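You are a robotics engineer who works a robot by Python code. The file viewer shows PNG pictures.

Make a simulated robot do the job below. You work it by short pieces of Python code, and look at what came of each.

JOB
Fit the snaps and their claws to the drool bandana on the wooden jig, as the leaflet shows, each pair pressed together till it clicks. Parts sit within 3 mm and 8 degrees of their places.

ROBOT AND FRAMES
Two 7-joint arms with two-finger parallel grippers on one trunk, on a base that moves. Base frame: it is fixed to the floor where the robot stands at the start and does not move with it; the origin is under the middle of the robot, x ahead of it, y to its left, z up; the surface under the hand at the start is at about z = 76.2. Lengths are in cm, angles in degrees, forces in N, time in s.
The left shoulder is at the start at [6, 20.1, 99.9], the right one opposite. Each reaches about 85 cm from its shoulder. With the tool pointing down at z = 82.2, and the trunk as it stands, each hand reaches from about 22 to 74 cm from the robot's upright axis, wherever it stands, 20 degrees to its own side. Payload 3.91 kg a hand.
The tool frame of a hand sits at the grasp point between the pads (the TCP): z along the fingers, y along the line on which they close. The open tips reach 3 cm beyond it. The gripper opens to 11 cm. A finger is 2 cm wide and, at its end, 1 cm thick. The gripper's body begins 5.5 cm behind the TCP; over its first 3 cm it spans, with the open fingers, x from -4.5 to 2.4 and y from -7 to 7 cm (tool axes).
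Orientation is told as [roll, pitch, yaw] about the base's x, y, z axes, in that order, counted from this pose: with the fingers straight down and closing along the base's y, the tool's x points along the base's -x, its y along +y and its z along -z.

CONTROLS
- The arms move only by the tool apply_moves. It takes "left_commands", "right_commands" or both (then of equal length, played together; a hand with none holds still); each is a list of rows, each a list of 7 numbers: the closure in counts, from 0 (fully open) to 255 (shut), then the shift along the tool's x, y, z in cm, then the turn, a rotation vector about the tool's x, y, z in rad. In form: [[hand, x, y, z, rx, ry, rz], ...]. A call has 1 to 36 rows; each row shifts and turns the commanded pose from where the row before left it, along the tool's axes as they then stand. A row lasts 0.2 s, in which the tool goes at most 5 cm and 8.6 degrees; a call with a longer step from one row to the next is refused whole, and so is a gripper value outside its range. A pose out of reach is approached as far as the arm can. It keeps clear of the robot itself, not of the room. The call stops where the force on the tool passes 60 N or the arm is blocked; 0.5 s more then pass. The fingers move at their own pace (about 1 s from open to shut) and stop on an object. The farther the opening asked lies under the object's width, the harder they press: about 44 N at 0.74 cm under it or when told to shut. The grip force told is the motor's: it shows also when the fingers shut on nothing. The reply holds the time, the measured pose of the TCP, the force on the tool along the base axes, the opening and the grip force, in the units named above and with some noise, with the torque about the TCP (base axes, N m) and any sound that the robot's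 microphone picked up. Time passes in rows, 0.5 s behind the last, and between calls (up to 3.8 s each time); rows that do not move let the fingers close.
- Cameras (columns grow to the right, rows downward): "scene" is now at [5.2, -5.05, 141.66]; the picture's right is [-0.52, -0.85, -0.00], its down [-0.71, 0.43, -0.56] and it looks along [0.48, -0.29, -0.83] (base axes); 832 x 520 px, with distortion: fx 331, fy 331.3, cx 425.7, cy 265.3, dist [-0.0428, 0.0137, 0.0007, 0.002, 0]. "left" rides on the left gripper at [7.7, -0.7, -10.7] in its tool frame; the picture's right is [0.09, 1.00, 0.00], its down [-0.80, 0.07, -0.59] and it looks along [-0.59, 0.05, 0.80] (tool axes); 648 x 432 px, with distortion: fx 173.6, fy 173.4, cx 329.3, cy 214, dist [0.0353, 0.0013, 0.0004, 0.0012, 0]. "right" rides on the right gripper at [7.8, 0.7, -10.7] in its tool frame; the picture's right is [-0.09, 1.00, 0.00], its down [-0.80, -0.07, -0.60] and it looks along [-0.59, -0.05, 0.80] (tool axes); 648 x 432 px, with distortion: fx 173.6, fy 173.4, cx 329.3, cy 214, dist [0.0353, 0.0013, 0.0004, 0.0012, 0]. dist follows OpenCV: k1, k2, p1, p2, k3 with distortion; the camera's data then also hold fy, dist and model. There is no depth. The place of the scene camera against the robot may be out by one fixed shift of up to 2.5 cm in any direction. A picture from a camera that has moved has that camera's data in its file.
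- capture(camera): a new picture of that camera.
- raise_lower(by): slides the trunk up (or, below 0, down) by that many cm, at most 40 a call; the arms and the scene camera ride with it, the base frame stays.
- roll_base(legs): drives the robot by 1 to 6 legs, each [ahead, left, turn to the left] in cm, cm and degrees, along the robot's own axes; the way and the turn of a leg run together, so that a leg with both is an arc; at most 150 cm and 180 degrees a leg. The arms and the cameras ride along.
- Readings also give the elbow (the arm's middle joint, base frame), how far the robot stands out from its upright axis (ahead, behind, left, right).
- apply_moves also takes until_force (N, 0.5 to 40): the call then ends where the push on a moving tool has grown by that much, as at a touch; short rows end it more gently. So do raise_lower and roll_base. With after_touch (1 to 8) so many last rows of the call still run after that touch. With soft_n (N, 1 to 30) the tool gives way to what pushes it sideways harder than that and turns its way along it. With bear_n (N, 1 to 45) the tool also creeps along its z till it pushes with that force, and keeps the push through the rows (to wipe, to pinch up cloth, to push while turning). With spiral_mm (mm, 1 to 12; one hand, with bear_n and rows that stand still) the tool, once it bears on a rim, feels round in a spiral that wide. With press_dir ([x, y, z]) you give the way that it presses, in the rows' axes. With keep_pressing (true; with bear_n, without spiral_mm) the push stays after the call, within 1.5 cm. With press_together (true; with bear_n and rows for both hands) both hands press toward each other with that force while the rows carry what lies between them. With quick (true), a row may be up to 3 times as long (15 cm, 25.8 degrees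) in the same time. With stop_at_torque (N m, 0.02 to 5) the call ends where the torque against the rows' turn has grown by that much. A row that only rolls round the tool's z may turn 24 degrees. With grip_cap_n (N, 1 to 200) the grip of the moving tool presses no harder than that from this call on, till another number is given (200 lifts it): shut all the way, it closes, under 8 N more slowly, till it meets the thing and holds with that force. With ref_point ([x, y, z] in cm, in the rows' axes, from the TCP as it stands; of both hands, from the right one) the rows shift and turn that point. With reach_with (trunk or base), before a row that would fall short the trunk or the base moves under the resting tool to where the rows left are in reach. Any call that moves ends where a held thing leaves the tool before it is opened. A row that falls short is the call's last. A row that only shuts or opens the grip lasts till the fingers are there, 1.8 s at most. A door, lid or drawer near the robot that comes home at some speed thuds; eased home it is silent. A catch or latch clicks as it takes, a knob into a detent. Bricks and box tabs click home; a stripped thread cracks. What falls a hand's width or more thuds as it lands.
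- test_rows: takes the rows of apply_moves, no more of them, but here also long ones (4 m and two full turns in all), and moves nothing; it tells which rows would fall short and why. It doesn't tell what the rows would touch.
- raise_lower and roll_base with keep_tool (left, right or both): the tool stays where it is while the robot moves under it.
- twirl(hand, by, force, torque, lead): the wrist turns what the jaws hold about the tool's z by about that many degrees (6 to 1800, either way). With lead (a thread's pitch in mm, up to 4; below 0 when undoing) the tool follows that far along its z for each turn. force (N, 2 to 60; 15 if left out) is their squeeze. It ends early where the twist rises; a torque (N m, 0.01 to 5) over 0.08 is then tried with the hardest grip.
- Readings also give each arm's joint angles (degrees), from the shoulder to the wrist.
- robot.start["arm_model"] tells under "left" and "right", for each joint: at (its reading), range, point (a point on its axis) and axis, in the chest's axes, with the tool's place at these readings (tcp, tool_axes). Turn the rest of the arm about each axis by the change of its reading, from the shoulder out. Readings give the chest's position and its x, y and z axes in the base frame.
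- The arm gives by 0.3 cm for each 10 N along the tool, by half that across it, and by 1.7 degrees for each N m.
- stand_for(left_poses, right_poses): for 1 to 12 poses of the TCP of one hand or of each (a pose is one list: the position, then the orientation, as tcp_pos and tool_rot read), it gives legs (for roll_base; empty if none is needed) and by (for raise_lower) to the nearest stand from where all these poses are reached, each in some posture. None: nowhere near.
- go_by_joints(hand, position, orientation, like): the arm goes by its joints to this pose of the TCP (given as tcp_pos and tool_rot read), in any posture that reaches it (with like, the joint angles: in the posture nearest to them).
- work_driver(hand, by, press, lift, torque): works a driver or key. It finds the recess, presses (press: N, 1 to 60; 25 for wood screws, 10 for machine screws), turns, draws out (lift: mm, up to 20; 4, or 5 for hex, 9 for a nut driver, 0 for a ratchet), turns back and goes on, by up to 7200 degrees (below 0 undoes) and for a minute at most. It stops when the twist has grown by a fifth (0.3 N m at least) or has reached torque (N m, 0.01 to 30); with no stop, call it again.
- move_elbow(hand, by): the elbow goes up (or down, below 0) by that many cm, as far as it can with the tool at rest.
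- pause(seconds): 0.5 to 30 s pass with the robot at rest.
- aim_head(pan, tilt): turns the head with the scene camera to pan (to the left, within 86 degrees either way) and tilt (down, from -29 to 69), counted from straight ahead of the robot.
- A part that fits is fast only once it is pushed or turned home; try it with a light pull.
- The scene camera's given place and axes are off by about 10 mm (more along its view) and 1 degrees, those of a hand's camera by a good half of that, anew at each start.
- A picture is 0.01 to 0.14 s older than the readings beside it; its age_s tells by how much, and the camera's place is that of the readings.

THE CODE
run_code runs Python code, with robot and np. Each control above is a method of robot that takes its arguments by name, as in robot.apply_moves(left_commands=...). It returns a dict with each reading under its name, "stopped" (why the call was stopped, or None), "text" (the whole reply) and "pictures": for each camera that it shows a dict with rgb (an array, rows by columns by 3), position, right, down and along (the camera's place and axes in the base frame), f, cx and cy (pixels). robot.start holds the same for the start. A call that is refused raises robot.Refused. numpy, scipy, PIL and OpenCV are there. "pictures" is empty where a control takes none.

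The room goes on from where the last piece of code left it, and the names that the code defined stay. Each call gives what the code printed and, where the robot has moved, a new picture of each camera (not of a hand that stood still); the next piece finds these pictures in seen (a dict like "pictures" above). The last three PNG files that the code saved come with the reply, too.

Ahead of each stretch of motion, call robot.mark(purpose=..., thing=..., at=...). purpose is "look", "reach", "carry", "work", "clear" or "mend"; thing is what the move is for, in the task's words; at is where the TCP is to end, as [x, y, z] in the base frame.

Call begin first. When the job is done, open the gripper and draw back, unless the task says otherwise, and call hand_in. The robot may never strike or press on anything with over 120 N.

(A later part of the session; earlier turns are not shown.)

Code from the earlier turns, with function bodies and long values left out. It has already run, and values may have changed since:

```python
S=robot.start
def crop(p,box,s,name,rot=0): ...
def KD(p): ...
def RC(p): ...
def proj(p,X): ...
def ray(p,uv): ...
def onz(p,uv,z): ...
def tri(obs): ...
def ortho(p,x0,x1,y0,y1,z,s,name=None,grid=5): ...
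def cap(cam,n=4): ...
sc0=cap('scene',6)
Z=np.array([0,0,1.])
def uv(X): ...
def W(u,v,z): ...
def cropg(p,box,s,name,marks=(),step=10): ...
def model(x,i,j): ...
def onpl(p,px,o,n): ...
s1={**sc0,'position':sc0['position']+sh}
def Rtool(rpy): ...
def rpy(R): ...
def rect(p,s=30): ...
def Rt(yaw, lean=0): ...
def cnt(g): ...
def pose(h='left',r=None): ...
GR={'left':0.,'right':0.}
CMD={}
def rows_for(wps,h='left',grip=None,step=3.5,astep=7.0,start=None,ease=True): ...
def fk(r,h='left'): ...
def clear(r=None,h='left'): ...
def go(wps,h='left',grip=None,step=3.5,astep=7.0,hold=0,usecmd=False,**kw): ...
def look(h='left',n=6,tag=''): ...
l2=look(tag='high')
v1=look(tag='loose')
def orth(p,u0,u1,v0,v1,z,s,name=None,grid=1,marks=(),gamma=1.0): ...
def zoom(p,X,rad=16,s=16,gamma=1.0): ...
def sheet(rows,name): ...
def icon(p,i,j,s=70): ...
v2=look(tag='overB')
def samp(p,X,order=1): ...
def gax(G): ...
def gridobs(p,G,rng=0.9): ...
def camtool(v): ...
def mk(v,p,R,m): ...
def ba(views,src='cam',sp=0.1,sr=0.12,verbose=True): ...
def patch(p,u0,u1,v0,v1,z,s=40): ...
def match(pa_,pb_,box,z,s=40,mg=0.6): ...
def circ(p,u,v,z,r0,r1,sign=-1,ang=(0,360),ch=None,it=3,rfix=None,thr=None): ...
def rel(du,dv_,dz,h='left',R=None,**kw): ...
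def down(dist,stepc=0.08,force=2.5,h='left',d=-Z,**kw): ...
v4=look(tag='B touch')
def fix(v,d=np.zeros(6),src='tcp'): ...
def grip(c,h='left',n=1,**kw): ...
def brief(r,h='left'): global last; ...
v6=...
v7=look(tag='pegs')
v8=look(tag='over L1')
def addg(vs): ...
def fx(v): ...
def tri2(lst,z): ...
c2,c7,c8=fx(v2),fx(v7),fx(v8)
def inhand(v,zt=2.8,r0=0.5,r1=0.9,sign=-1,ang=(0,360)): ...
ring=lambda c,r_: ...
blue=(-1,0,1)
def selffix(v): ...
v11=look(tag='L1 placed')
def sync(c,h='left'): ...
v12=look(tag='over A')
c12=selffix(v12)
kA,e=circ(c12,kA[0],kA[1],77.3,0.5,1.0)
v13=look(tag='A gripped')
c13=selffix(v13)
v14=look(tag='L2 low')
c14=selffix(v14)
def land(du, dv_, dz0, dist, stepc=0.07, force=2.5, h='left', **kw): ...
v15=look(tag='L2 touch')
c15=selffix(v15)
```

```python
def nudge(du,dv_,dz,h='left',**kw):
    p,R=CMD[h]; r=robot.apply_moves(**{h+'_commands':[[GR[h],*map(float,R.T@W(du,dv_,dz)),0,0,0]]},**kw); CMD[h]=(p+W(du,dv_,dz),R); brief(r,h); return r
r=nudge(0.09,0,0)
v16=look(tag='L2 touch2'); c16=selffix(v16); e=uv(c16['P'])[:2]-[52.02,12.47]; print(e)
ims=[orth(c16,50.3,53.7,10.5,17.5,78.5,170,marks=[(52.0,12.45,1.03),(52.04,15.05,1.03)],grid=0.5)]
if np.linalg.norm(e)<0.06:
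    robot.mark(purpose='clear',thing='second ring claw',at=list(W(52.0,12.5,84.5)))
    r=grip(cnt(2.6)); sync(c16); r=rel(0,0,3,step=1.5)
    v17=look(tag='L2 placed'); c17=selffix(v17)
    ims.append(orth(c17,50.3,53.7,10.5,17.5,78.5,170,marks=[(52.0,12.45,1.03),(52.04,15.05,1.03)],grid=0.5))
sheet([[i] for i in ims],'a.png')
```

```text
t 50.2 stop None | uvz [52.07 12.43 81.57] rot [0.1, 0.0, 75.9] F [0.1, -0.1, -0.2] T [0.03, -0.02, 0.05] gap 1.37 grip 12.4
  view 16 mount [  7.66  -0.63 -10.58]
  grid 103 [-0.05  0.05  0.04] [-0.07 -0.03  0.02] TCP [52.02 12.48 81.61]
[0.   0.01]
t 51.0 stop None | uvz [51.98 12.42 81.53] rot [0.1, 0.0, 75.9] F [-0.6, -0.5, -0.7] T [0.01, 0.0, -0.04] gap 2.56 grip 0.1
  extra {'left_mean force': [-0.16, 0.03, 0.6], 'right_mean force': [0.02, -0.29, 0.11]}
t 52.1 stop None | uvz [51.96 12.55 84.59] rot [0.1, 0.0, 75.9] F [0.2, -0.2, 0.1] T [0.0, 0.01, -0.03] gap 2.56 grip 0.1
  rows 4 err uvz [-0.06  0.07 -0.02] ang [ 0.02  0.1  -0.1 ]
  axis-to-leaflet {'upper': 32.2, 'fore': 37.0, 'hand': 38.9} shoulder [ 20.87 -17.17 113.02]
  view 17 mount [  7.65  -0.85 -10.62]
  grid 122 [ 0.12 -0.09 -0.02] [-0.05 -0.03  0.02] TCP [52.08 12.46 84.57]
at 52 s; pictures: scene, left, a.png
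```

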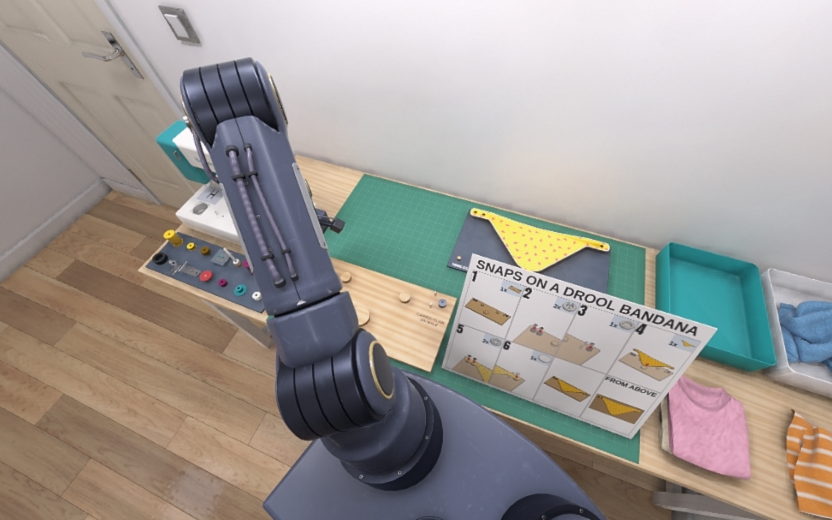

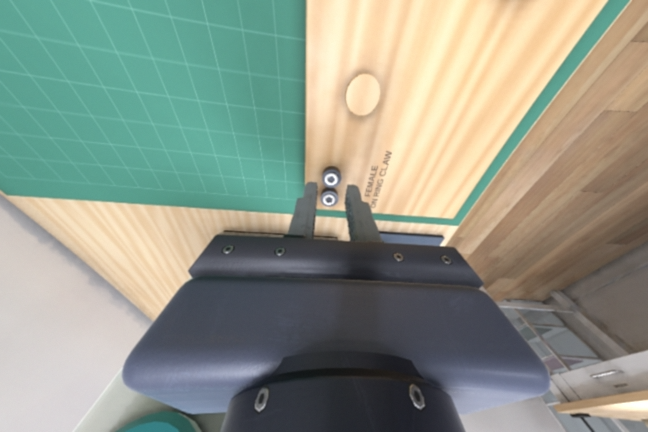

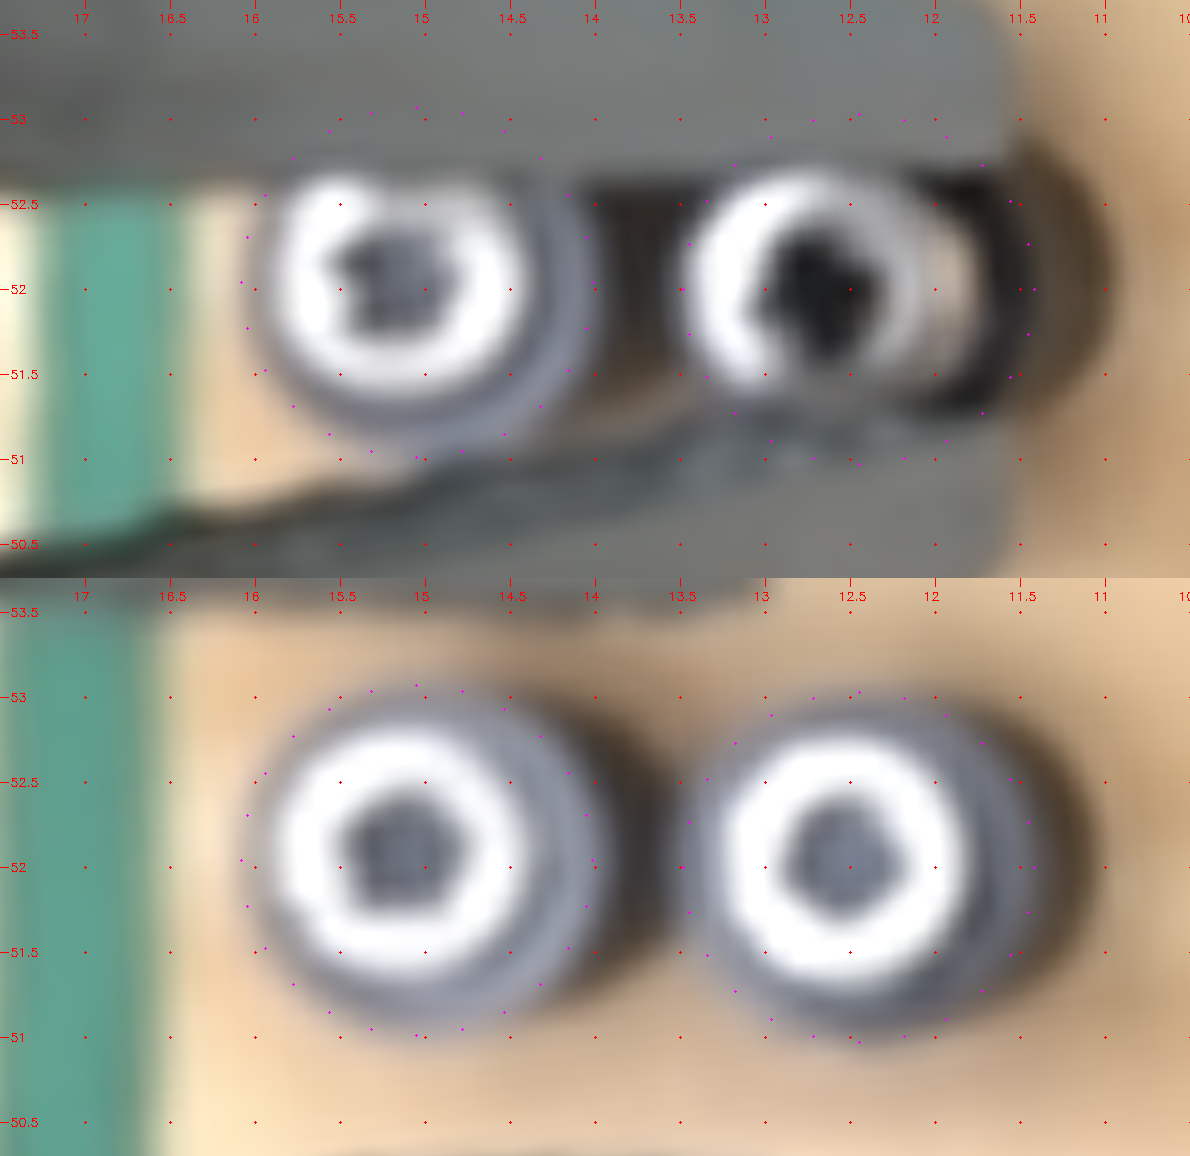

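```python
cl2=fix(l2)
im=cropg(l2,(500,95,550,135),14,'a.png')
pts,ax=fk(S,'right'); p,R=pose('right',S); wr=p-20.5*R[:,2]
# scene camera offset from the visible fingertips
marks=[proj(s1,wr+s*ax[5]) for s in (0,3,4,5,6)]+[proj(s1,p+R@[0,sy*6,3]) for sy in (-1,1)]+[proj(s1,p+R@[7.8,.7,-10.7])]
marks0=np.array([proj(sc0,wr+s*ax[5]) for s in (0,3,4,5,6)]+[proj(sc0,p+R@[0,sy*6,3]) for sy in (-1,1)]+[proj(sc0,p+R@[7.8,.7,-10.7])])
cropg(sc0,(490,20,700,240),5,'b.png',marks=marks+[marks0],step=20)
for z in (102.5,103,103.5): print(uv(onz(cl2,(529.5,118.8),z)))
print(uv(onz(cl2,(444,6),76.5)),uv(onz(c7,(405.5,161),76.4)),uv(onz(c7,(573,174),76.4)))
cropg(v7,(390,0,648,260),5,'c.png',step=20)
```

```text
[ 51.94 -26.28 102.5 ]
[ 51.76 -26.75 103.  ]
[ 51.58 -27.22 103.5 ]
[ 36.66 -26.02  76.5 ] [ 55.51 -26.7   76.4 ] [ 36.37 -26.31  76.4 ]
at 52 s; pictures: a.png, b.png, c.png
```

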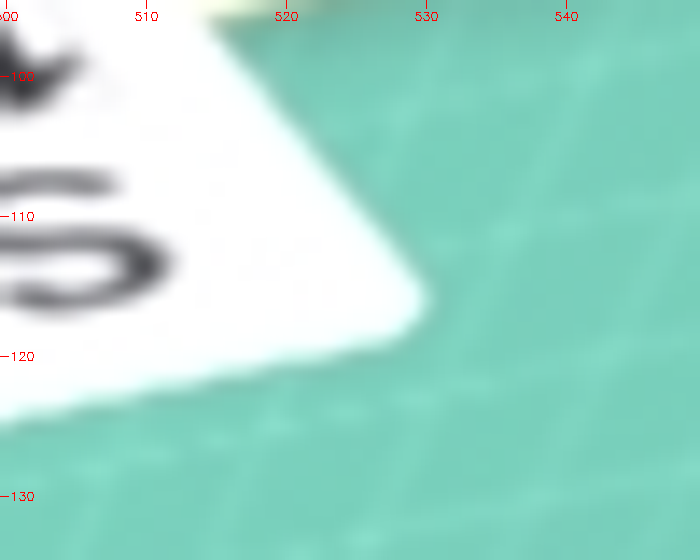

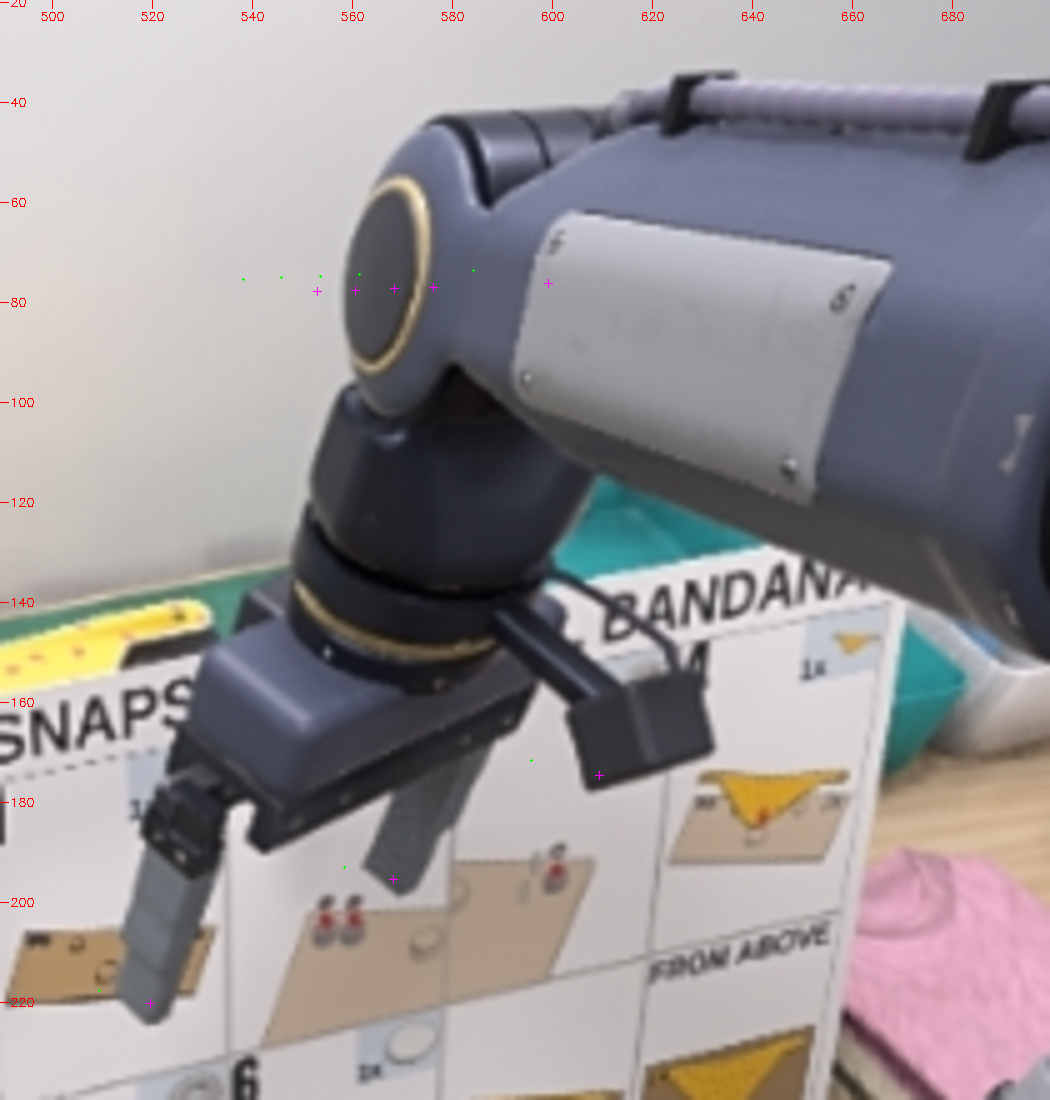

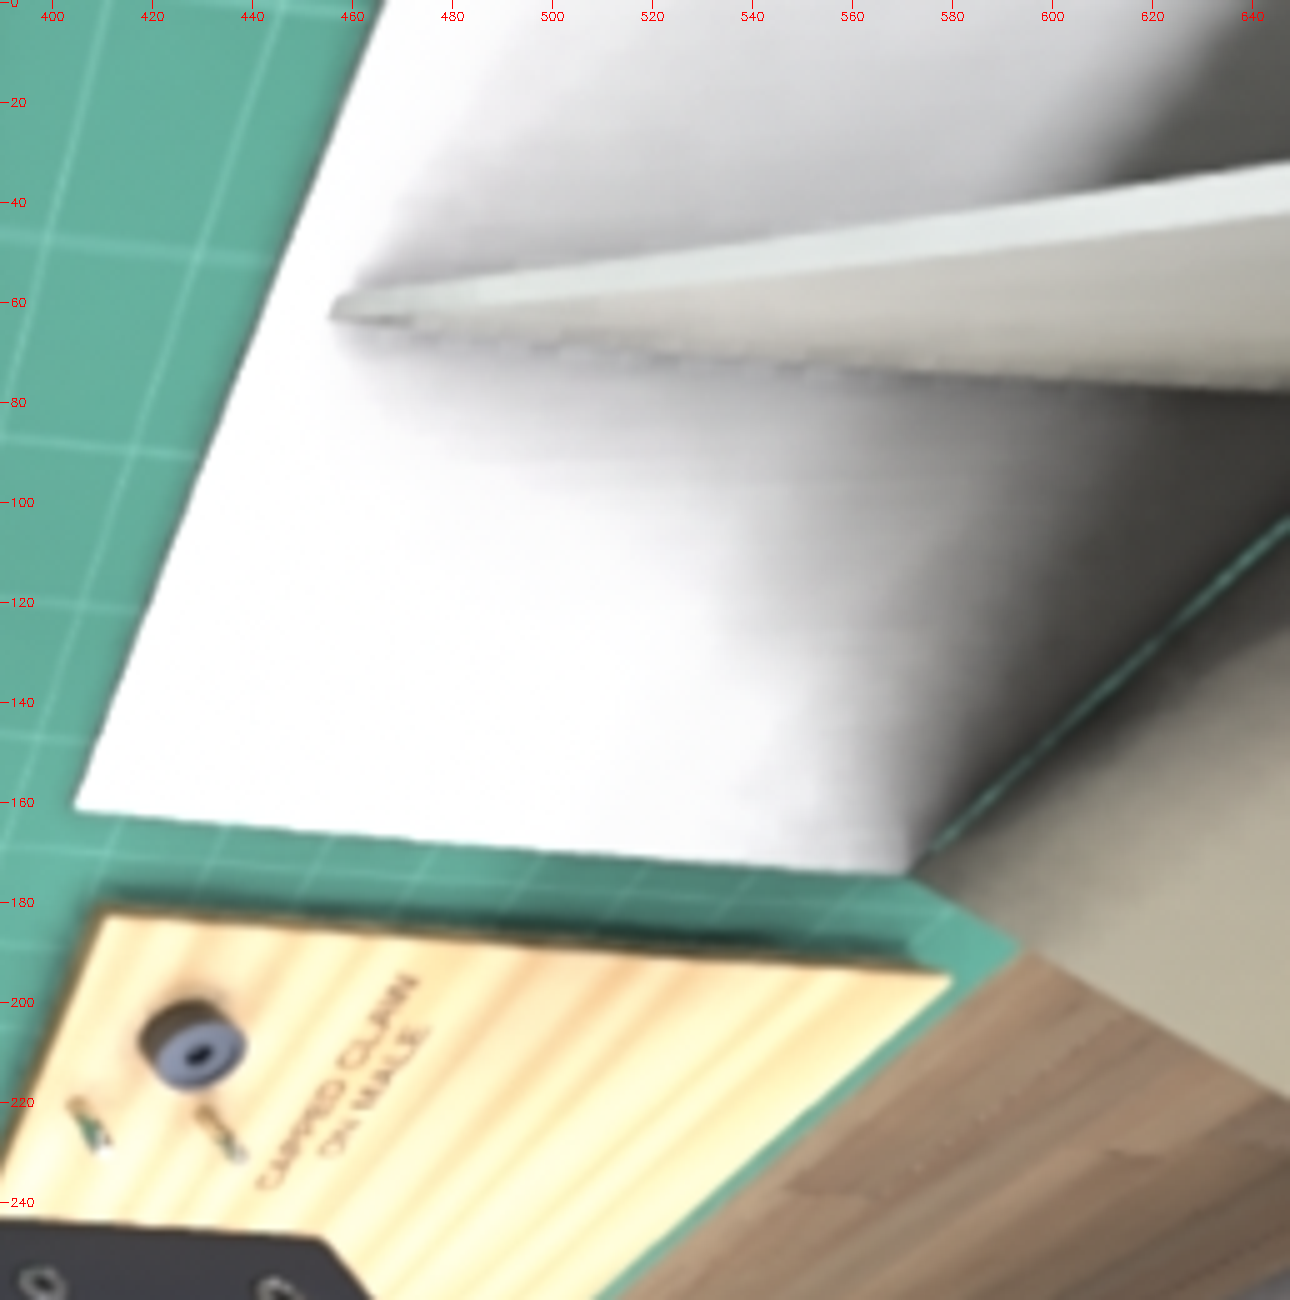

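```python
LEAF=np.array([W(36.4+15.3*s-0.02*(-26.5-v),v,76.5+26.5*s) for s in np.linspace(0,1,31) for v in np.linspace(-26.5,-69.5,44)])
RM=Rtool([0,-6,-106])
def tcp_for(tip,R): return np.asarray(tip)-3*R[:,2]
def tip(c): return c['P']+3*c['Q'][:,2]
sync(c17)
tgt=tcp_for(W(63.8,-58.5,80.3),RM)
wps=[(W(60,0,87),Rt(35)),(W(66,-19,87.5),Rt(-30)),(W(67,-42,87),Rtool([0,-3,-82])),(tgt,RM)]
rows,end,pts=rows_for(wps,start=CMD['left'],astep=7.8); t=robot.test_rows(left_commands=rows)['text']; print(len(rows),t)
if t.startswith('every'):
    robot.mark(purpose='reach',thing='male snap',at=list(tcp_for(W(63.8,-58.6,77.3),RM)))
    r=go(wps,usecmd=True,astep=7.8,grip=cnt(2.3)); print(r['left_joint angles'])
    v18=look(tag='over C'); c18=selffix(v18)
    ob=[]
    for c in (fx(v2),fx(v4),fx(v6),c18):
        k,e=circ(c,63.8,-58.6,77.5,0.5,1.0); print(k,e); ob.append((c,k[0],k[1]))
    print(tri2(ob,77.5))
    orth(c18,61.5,67.5,-61,-53,77.5,150,'a.png',marks=[k],grid=0.5)
    orth(c18,61,88,-62,-38,77.0,40,'b.png',grid=5,gamma=0.6)
```

```text
28 every row is in reach
t 58.7 stop None | uvz [ 63.73 -58.06  83.44] rot [-0.1, -5.8, -106.0] F [-0.3, 0.0, 0.3] T [0.01, -0.02, -0.01] gap 2.26 grip 0.2
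  rows 28 err uvz [-0.08  0.13  0.16] ang [ 0.22  0.04 -0.01]
  axis-to-leaflet {'upper': 16.7, 'fore': 10.1, 'hand': 12.7} shoulder [ 20.91 -17.22 113.14]
[-14.0, 83.4, 17.3, 51.8, -39.3, 55.0, -33.5]
  view 18 mount [  7.76  -0.61 -10.59]
  grid 69 [-0.03  0.07 -0.04] [-0.03 -0.08  0.04] TCP [ 63.7  -57.98  83.4 ]
[ 63.8  -58.65   0.76] 0.005937879023242262
[ 63.8  -58.65   0.75] 0.004920758158174983
[ 63.93 -58.72   0.77] 0.00645358761007387
[ 63.93 -58.72   0.75] 0.01039932763670226
(array([ 63.87, -58.68,  77.49]), [array([-0.9,  0. ]), array([-1.1,  0.2]), array([ 0.9, -0. ]), array([-0.5, -0.3])])
at 59 s; pictures: scene, left, a.png, b.png
```

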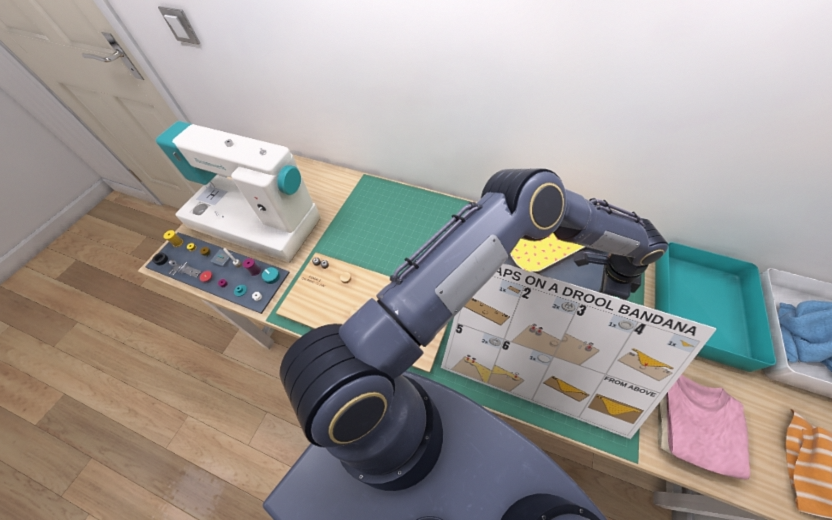

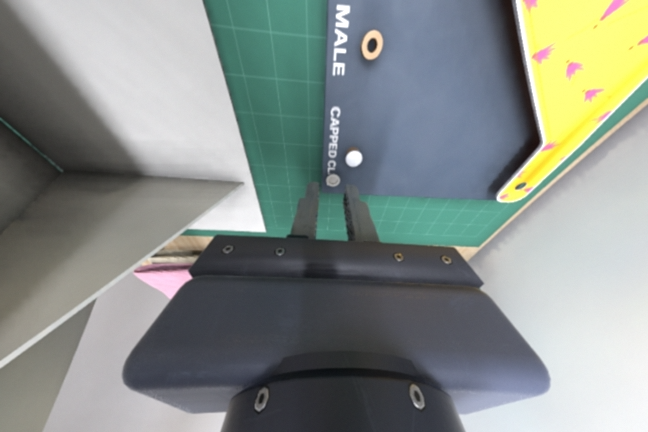

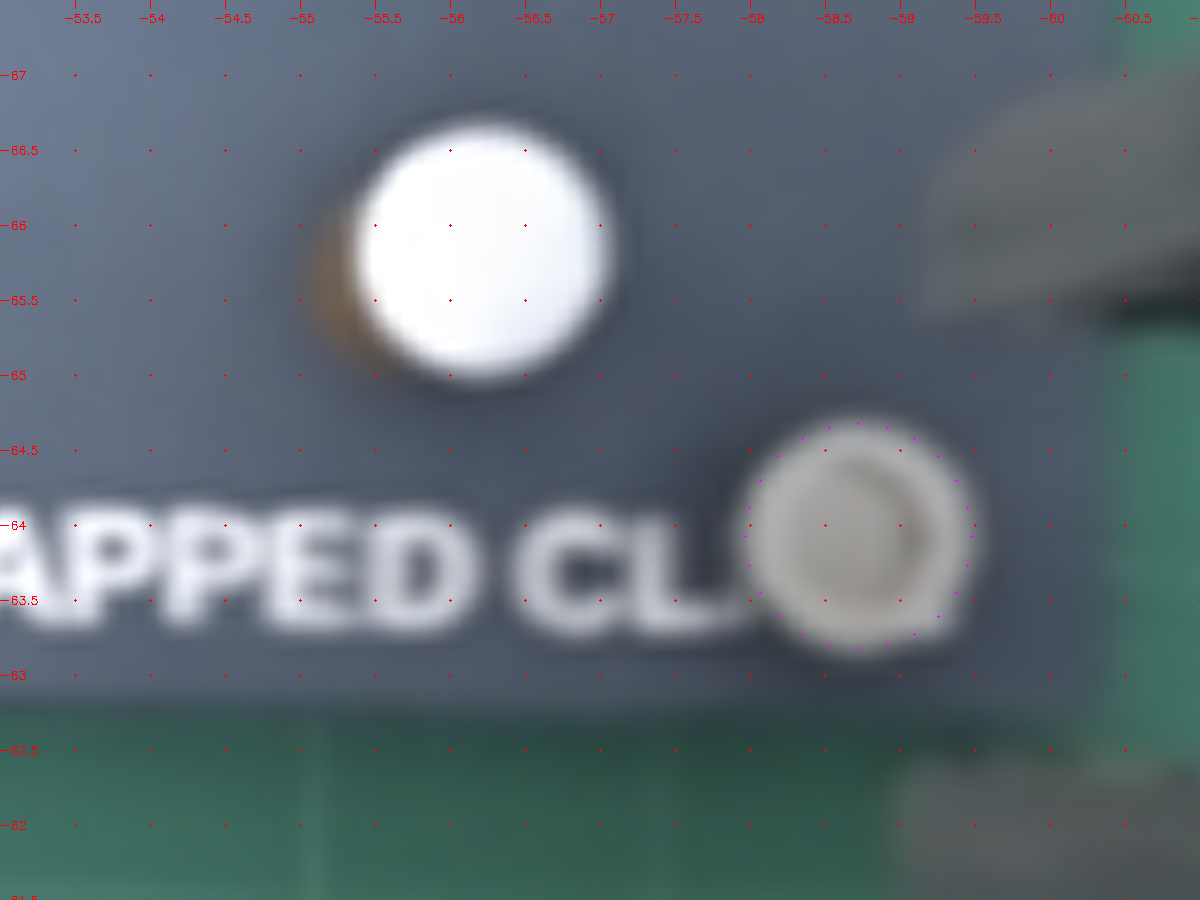

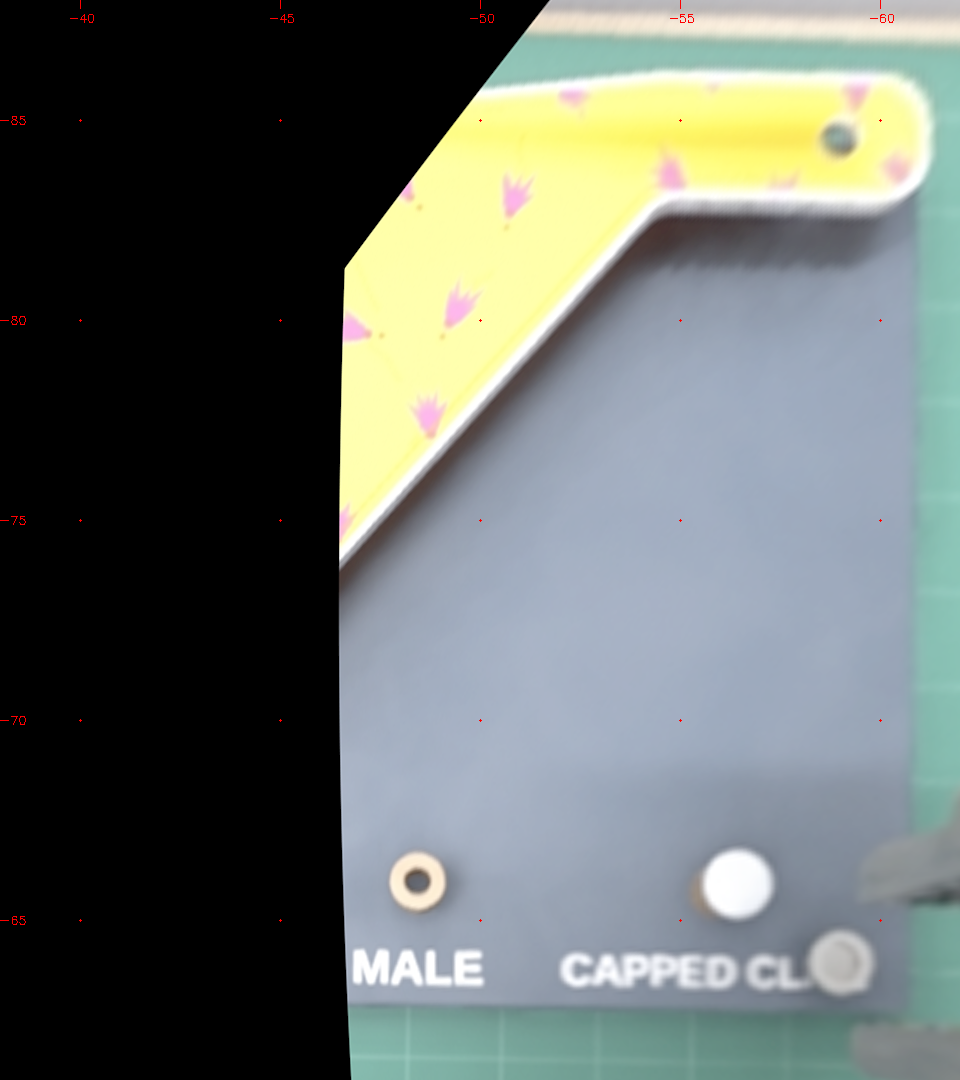

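```python
BV=[v1,v2,v4,v6,v7,v8,v11,v12,v17,v18]
m,G,fg,dv=ba(BV,'tcp',verbose=False)
for v,d in zip(BV,dv): v['d']=d
c2,c4,c6,c18=fx(v2),fx(v4),fx(v6),fx(v18)
for c in (c2,c4,c6):
    print('text',match(c,c18,(63,64.3,-57.6,-54),77.0))
    for nm,u,v,z in (('male',63.8,-58.6,77.5),('cap',65.6,-55.9,78.1)):
        ob=[(cc,*circ(cc,u,v,z,0.5,1.0)[0][:2]) for cc in (c,c18)]; print('  ',nm,tri2(ob,z))
print(uv(tip(c18)),circ(c18,63.8,-58.6,77.55,0.5,1.0),circ(c18,65.6,-55.9,78.1,0.5,1.0))
```

```text
tcp cost 75.1 841 m [ 0.29 -0.23 -0.61] [-0.04 -0.11 -0.68] {'u0': 61.3569, 'v0': -55.6688, 'su': 2.5036, 'sv': 2.4996, 'yaw': -0.0152, 'z': 76.0969} [0.96 0.08 3.  ]
text (array([ 63.73, -55.82,  76.99]), [array([-0.9,  0.2]), array([-0.7, -0.4])], 0.95)
   male (array([ 63.87, -58.71,  77.54]), [array([-0.9,  0.2]), array([-0.6, -0.3])])
   cap (array([ 65.66, -55.95,  78.1 ]), [array([-0.9,  0.2]), array([-0.7, -0.4])])
text (array([ 63.73, -55.82,  76.97]), [array([-1. ,  0.2]), array([-0.7, -0.4])], 0.92)
   male (array([ 63.87, -58.73,  77.51]), [array([-1.1,  0.2]), array([-0.6, -0.3])])
   cap (array([ 65.67, -55.95,  78.07]), [array([-1. ,  0.2]), array([-0.7, -0.4])])
text (array([ 63.66, -55.8 ,  76.95]), [array([-0.,  0.]), array([-0., -0.])], 0.96)
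   male (array([ 63.93, -58.76,  77.52]), [array([ 0., -0.]), array([0., 0.])])
   cap (array([ 65.73, -55.98,  78.08]), [array([-0.,  0.]), array([-0., -0.])])
[ 63.7  -58.34  80.41] (array([ 63.93, -58.74,   0.75]), 0.011768515057672421) (array([ 65.73, -55.98,   0.79]), 0.007203509448569015)
at 59 s; pictures: none, as the robot has not moved
```

```python
sync(c18)
r=go([(tcp_for(W(63.9,-58.72,79.0),RM),None),(tcp_for(W(63.93,-58.76,77.28),RM),None)],usecmd=True,step=0.9,until_force=3)
v19=look(tag='at C'); c19=selffix(v19); k,e=circ(c19,63.9,-58.7,77.53,0.5,1.0); print(uv(tip(c19)),k,e)
sheet([[zoom(v19,(331,192),30,11)]],'a.png')
```

```text
t 60.6 stop None | uvz [ 64.01 -58.39  80.22] rot [-0.1, -5.8, -106.0] F [-0.2, 0.2, 0.8] T [0.02, -0.02, 0.0] gap 2.26 grip 0.1
  rows 6 err uvz [ 0.07  0.06 -0.04] ang [ 0.22  0.04 -0.01]
  axis-to-leaflet {'upper': 13.9, 'fore': 8.2, 'hand': 13.2} shoulder [ 20.91 -17.23 113.14]
  view 19 mount [  7.65  -0.53 -10.74]
  grid 55 [ 0.   -0.09 -0.01] [-0.06 -0.13  0.07] TCP [ 64.01 -58.48  80.21]
[ 64.   -58.78  77.23] [ 63.92 -58.73   0.76] 0.007274561003061009
at 61 s; pictures: scene, left, a.png
```

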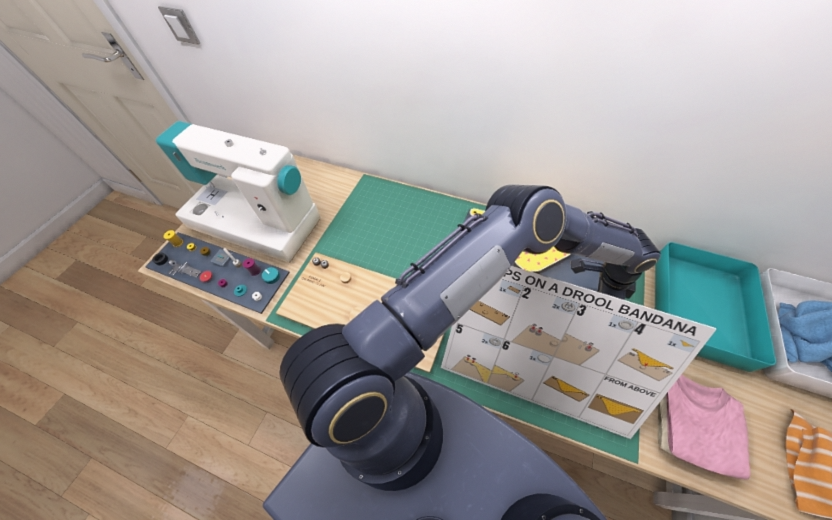

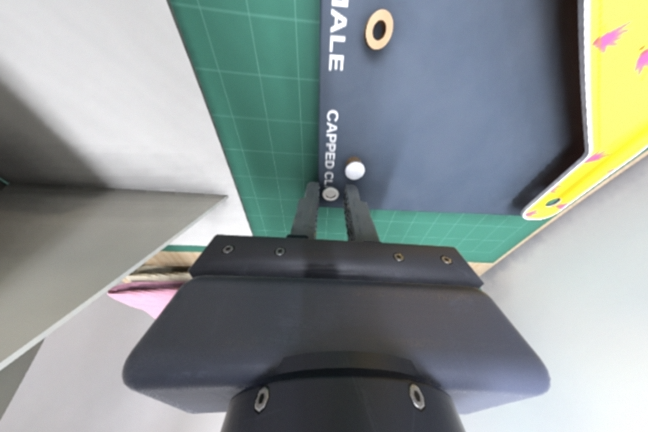

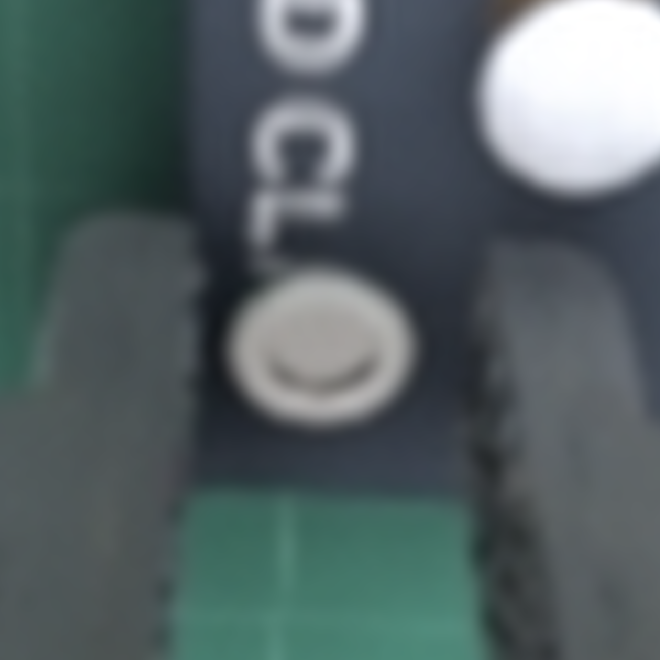

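```python
sync(c19); R=CMD['left'][1]
rows=[[GR['left'],*map(float,R.T@W(-0.07,0,0)),0,0,0],[255,0,0,0,0,0,0],[255,0,0,0,0,0,0]]
r=robot.apply_moves(left_commands=rows,grip_cap_n=7.5); GR['left']=255; brief(r)
v20=look(tag='C gripped'); c20=selffix(v20); k,e=circ(c20,63.9,-58.7,77.53,0.5,1.0); print(uv(tip(c20)),k,e)
offC=c20['Q'].T@(W(k[0],k[1],77.53)-c20['P']); print(offC)
sheet([[zoom(v20,(331,192),30,11)]],'a.png')
```

```text
t 62.1 stop None | uvz [ 64.   -58.53  80.26] rot [0.1, -6.2, -106.0] F [0.2, 0.3, -0.2] T [0.02, 0.04, -0.02] gap 1.38 grip 10.1
  extra {'left_mean force': [-0.13, -0.23, -0.03], 'right_mean force': [0.17, 0.3, -0.38]}
  view 20 mount [  7.58  -0.62 -10.66]
  grid 58 [-0.08  0.09 -0.01] [ 0.04 -0.01  0.07] TCP [ 63.92 -58.43  80.25]
[ 63.92 -58.76  77.27] [ 63.94 -58.75   0.73] 0.010049105816871741
[-0.02  0.02  2.74]
at 62 s; pictures: scene, left, a.png
```

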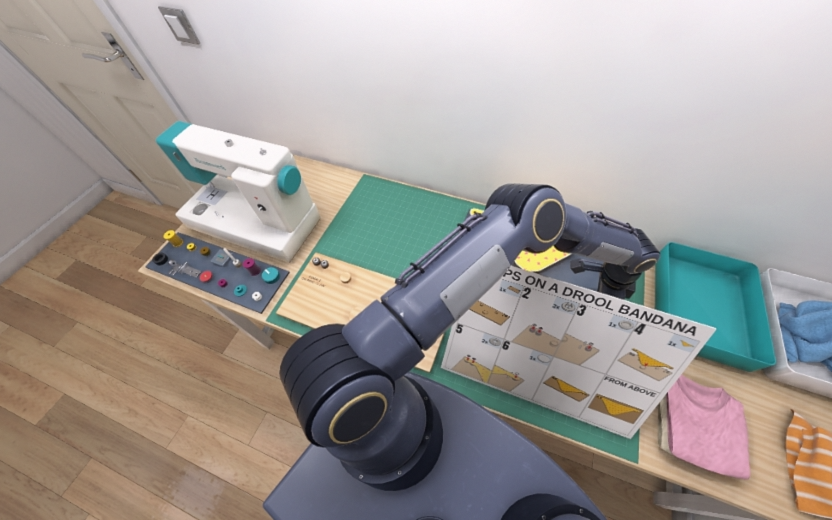

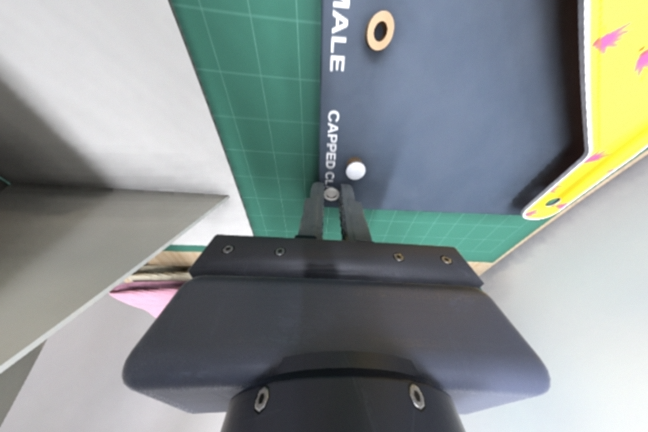

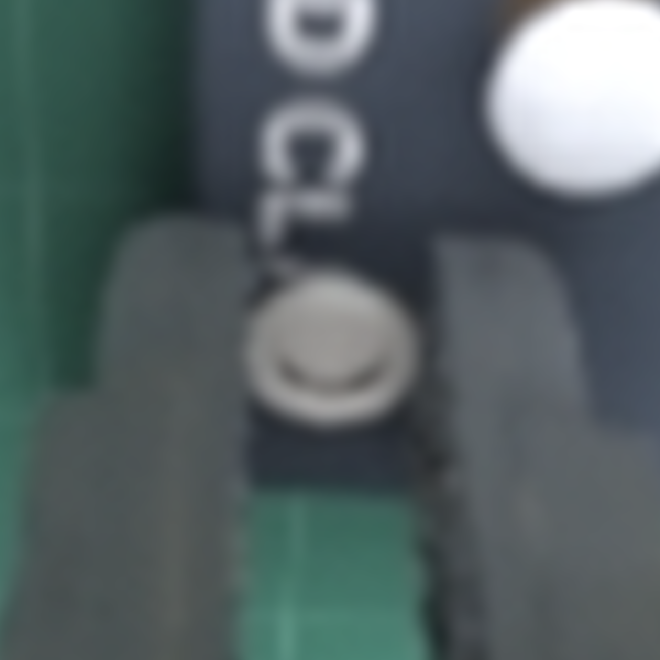

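```python
sync(c20)
RD=Rtool([0,-6,-102])
robot.mark(purpose='carry',thing='male snap',at=list(tcp_for(W(51.45,-21.45,78.6),RD)))
T=lambda u,v,z,R=None:(tcp_for(W(u,v,z),RM if R is None else R),R)
r=go([T(63.9,-58.7,79.6),T(64.5,-53,82.5),T(64,-27,83),T(59,-18.5,83),T(53.5,-18.3,83),T(51.5,-20.5,82.8,RD)],usecmd=True,grip_cap_n=12); print(r['left_joint angles'])
v21=look(tag='over R'); c21=selffix(v21); print(uv(tip(c21)))
k,e=circ(c21,51.45,-21.45,78.5,0.7,1.3,-1,ch=blue); print(k,e); print(circ(c21,51.45,-21.45,78.4,0.1,0.55,1))
orth(c21,48.5,54.5,-24.5,-17,78.5,150,'a.png',marks=[k],grid=0.5)
```

```text
t 66.9 stop None | uvz [ 51.57 -20.25  85.56] rot [0.0, -6.0, -102.0] F [0.6, 0.3, 0.5] T [0.0, 0.02, -0.01] gap 1.38 grip 10.4
  rows 18 err uvz [ 0.08 -0.06 -0.22] ang [ 0.  0. -0.]
  axis-to-leaflet {'upper': 31.4, 'fore': 8.9, 'hand': 7.9} shoulder [ 20.82 -17.04 112.85]
[20.5, 39.9, 3.0, 122.6, -54.2, 18.5, -38.5]
  view 21 mount [  7.74  -0.72 -10.8 ]
  grid 98 [-0.11  0.07  0.04] [-0.02  0.02 -0.09] TCP [ 51.46 -20.18  85.6 ]
[ 51.47 -20.5   82.61]
[ 51.39 -21.4    1.04] 0.022883846716182623
(array([ 51.39, -21.45,   0.31]), 0.012016049048410108)
at 67 s; pictures: scene, left, a.png
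```

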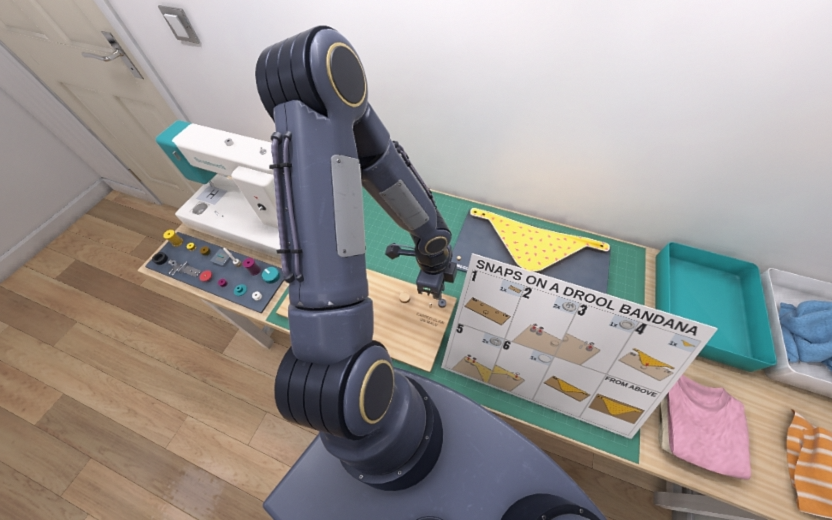

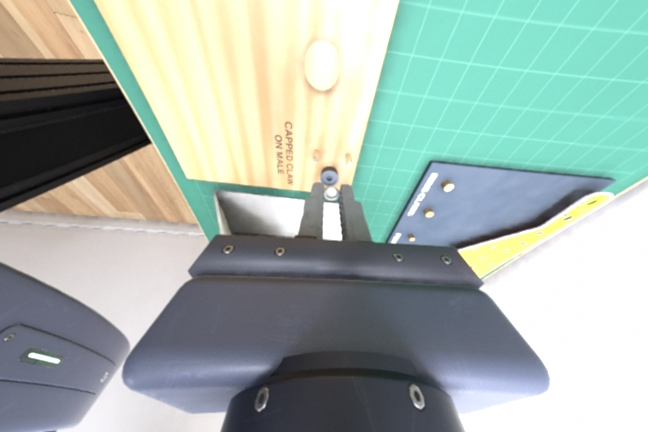

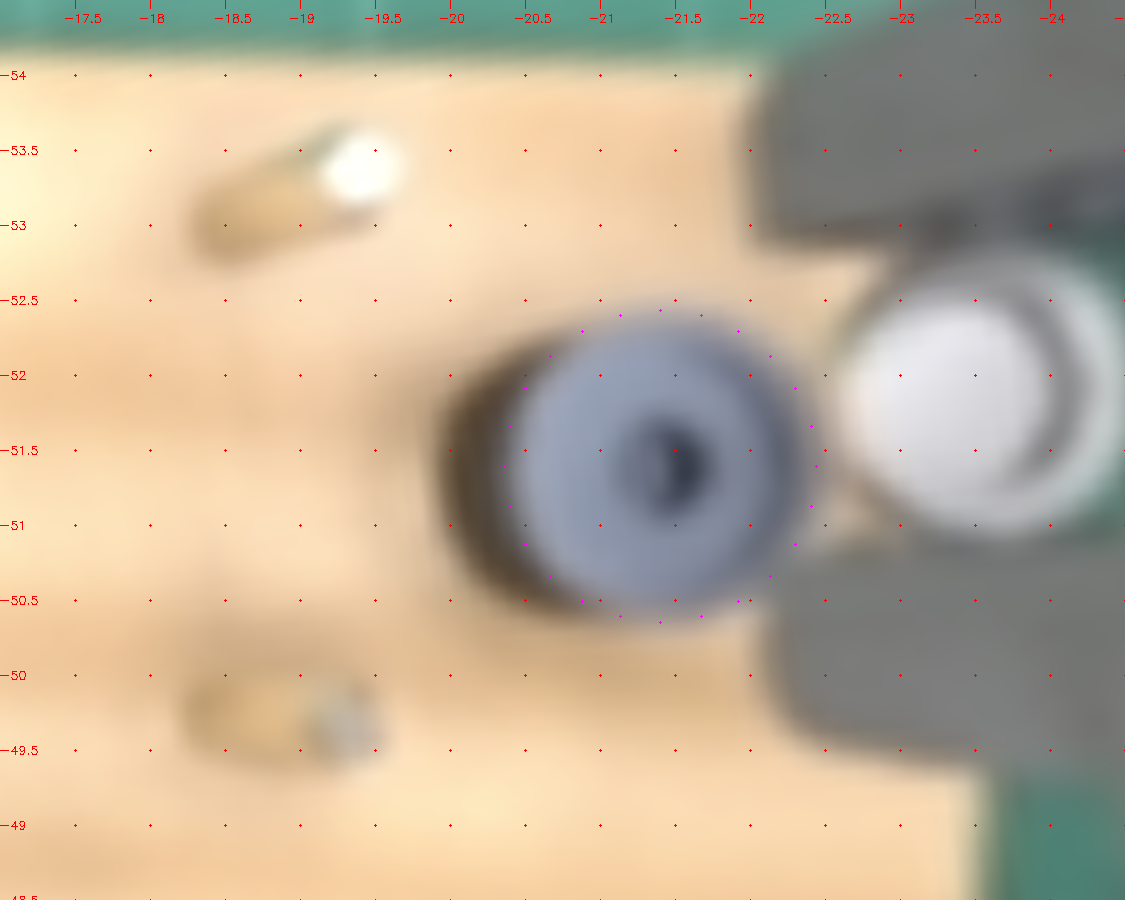

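```python
c7=fx(v7); k7,e=circ(c7,51.45,-21.45,78.5,0.7,1.3,-1,ch=blue); print(k7,tri2([(c7,*k7[:2]),(c21,*k[:2])],78.5))
kR=k.copy()
def inhand2(c,off,r0=0.5,r1=0.9,sign=-1,ang=(0,360)):
    o=uv(c['P']+c['Q']@off); k,e=circ(c,o[0],o[1],o[2],r0,r1,sign,ang); return np.r_[c['Q'].T@(W(k[0],k[1],o[2])-c['P']),k[2],e]
print(inhand2(c21,offC))
orth(c21,61,88,-45,-17,77.0,42,'b.png',grid=5,gamma=0.6)
sync(c21)
r=go([(W(kR[0],kR[1]+0.15,80.6)-RD@offC,None),(W(kR[0],kR[1],79.45)-RD@offC,None)],usecmd=True,step=1.0,until_force=3)
v22=look(tag='R low'); c22=selffix(v22); print('male top',uv(c22['P']+c22['Q']@offC))
orth(c22,48.5,54.5,-24.5,-17,78.5,150,'a.png',marks=[kR],grid=0.5)
```

```text
[ 51.5  -21.59   0.99] (array([ 51.4 , -21.49,  78.35]), [array([-0.1,  0. ]), array([-0.1,  0. ])])
[-0.04  0.01  2.74  0.7   0.01]
t 69.0 stop None | uvz [ 51.38 -21.21  82.14] rot [0.0, -6.0, -102.0] F [-0.4, 0.3, 0.3] T [0.02, -0.02, 0.01] gap 1.38 grip 10.3
  rows 6 err uvz [ 0.01 -0.11 -0.03] ang [0. 0. 0.]
  axis-to-leaflet {'upper': 29.3, 'fore': 7.4, 'hand': 7.3} shoulder [ 20.82 -17.05 112.86]
  view 22 mount [  7.72  -0.53 -10.87]
  grid 76 [-0.09  0.08  0.08] [-0.06  0.05 -0.14] TCP [ 51.28 -21.13  82.22]
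male top [ 51.31 -21.44  79.5 ]
at 69 s; pictures: scene, left, b.png, a.png
```

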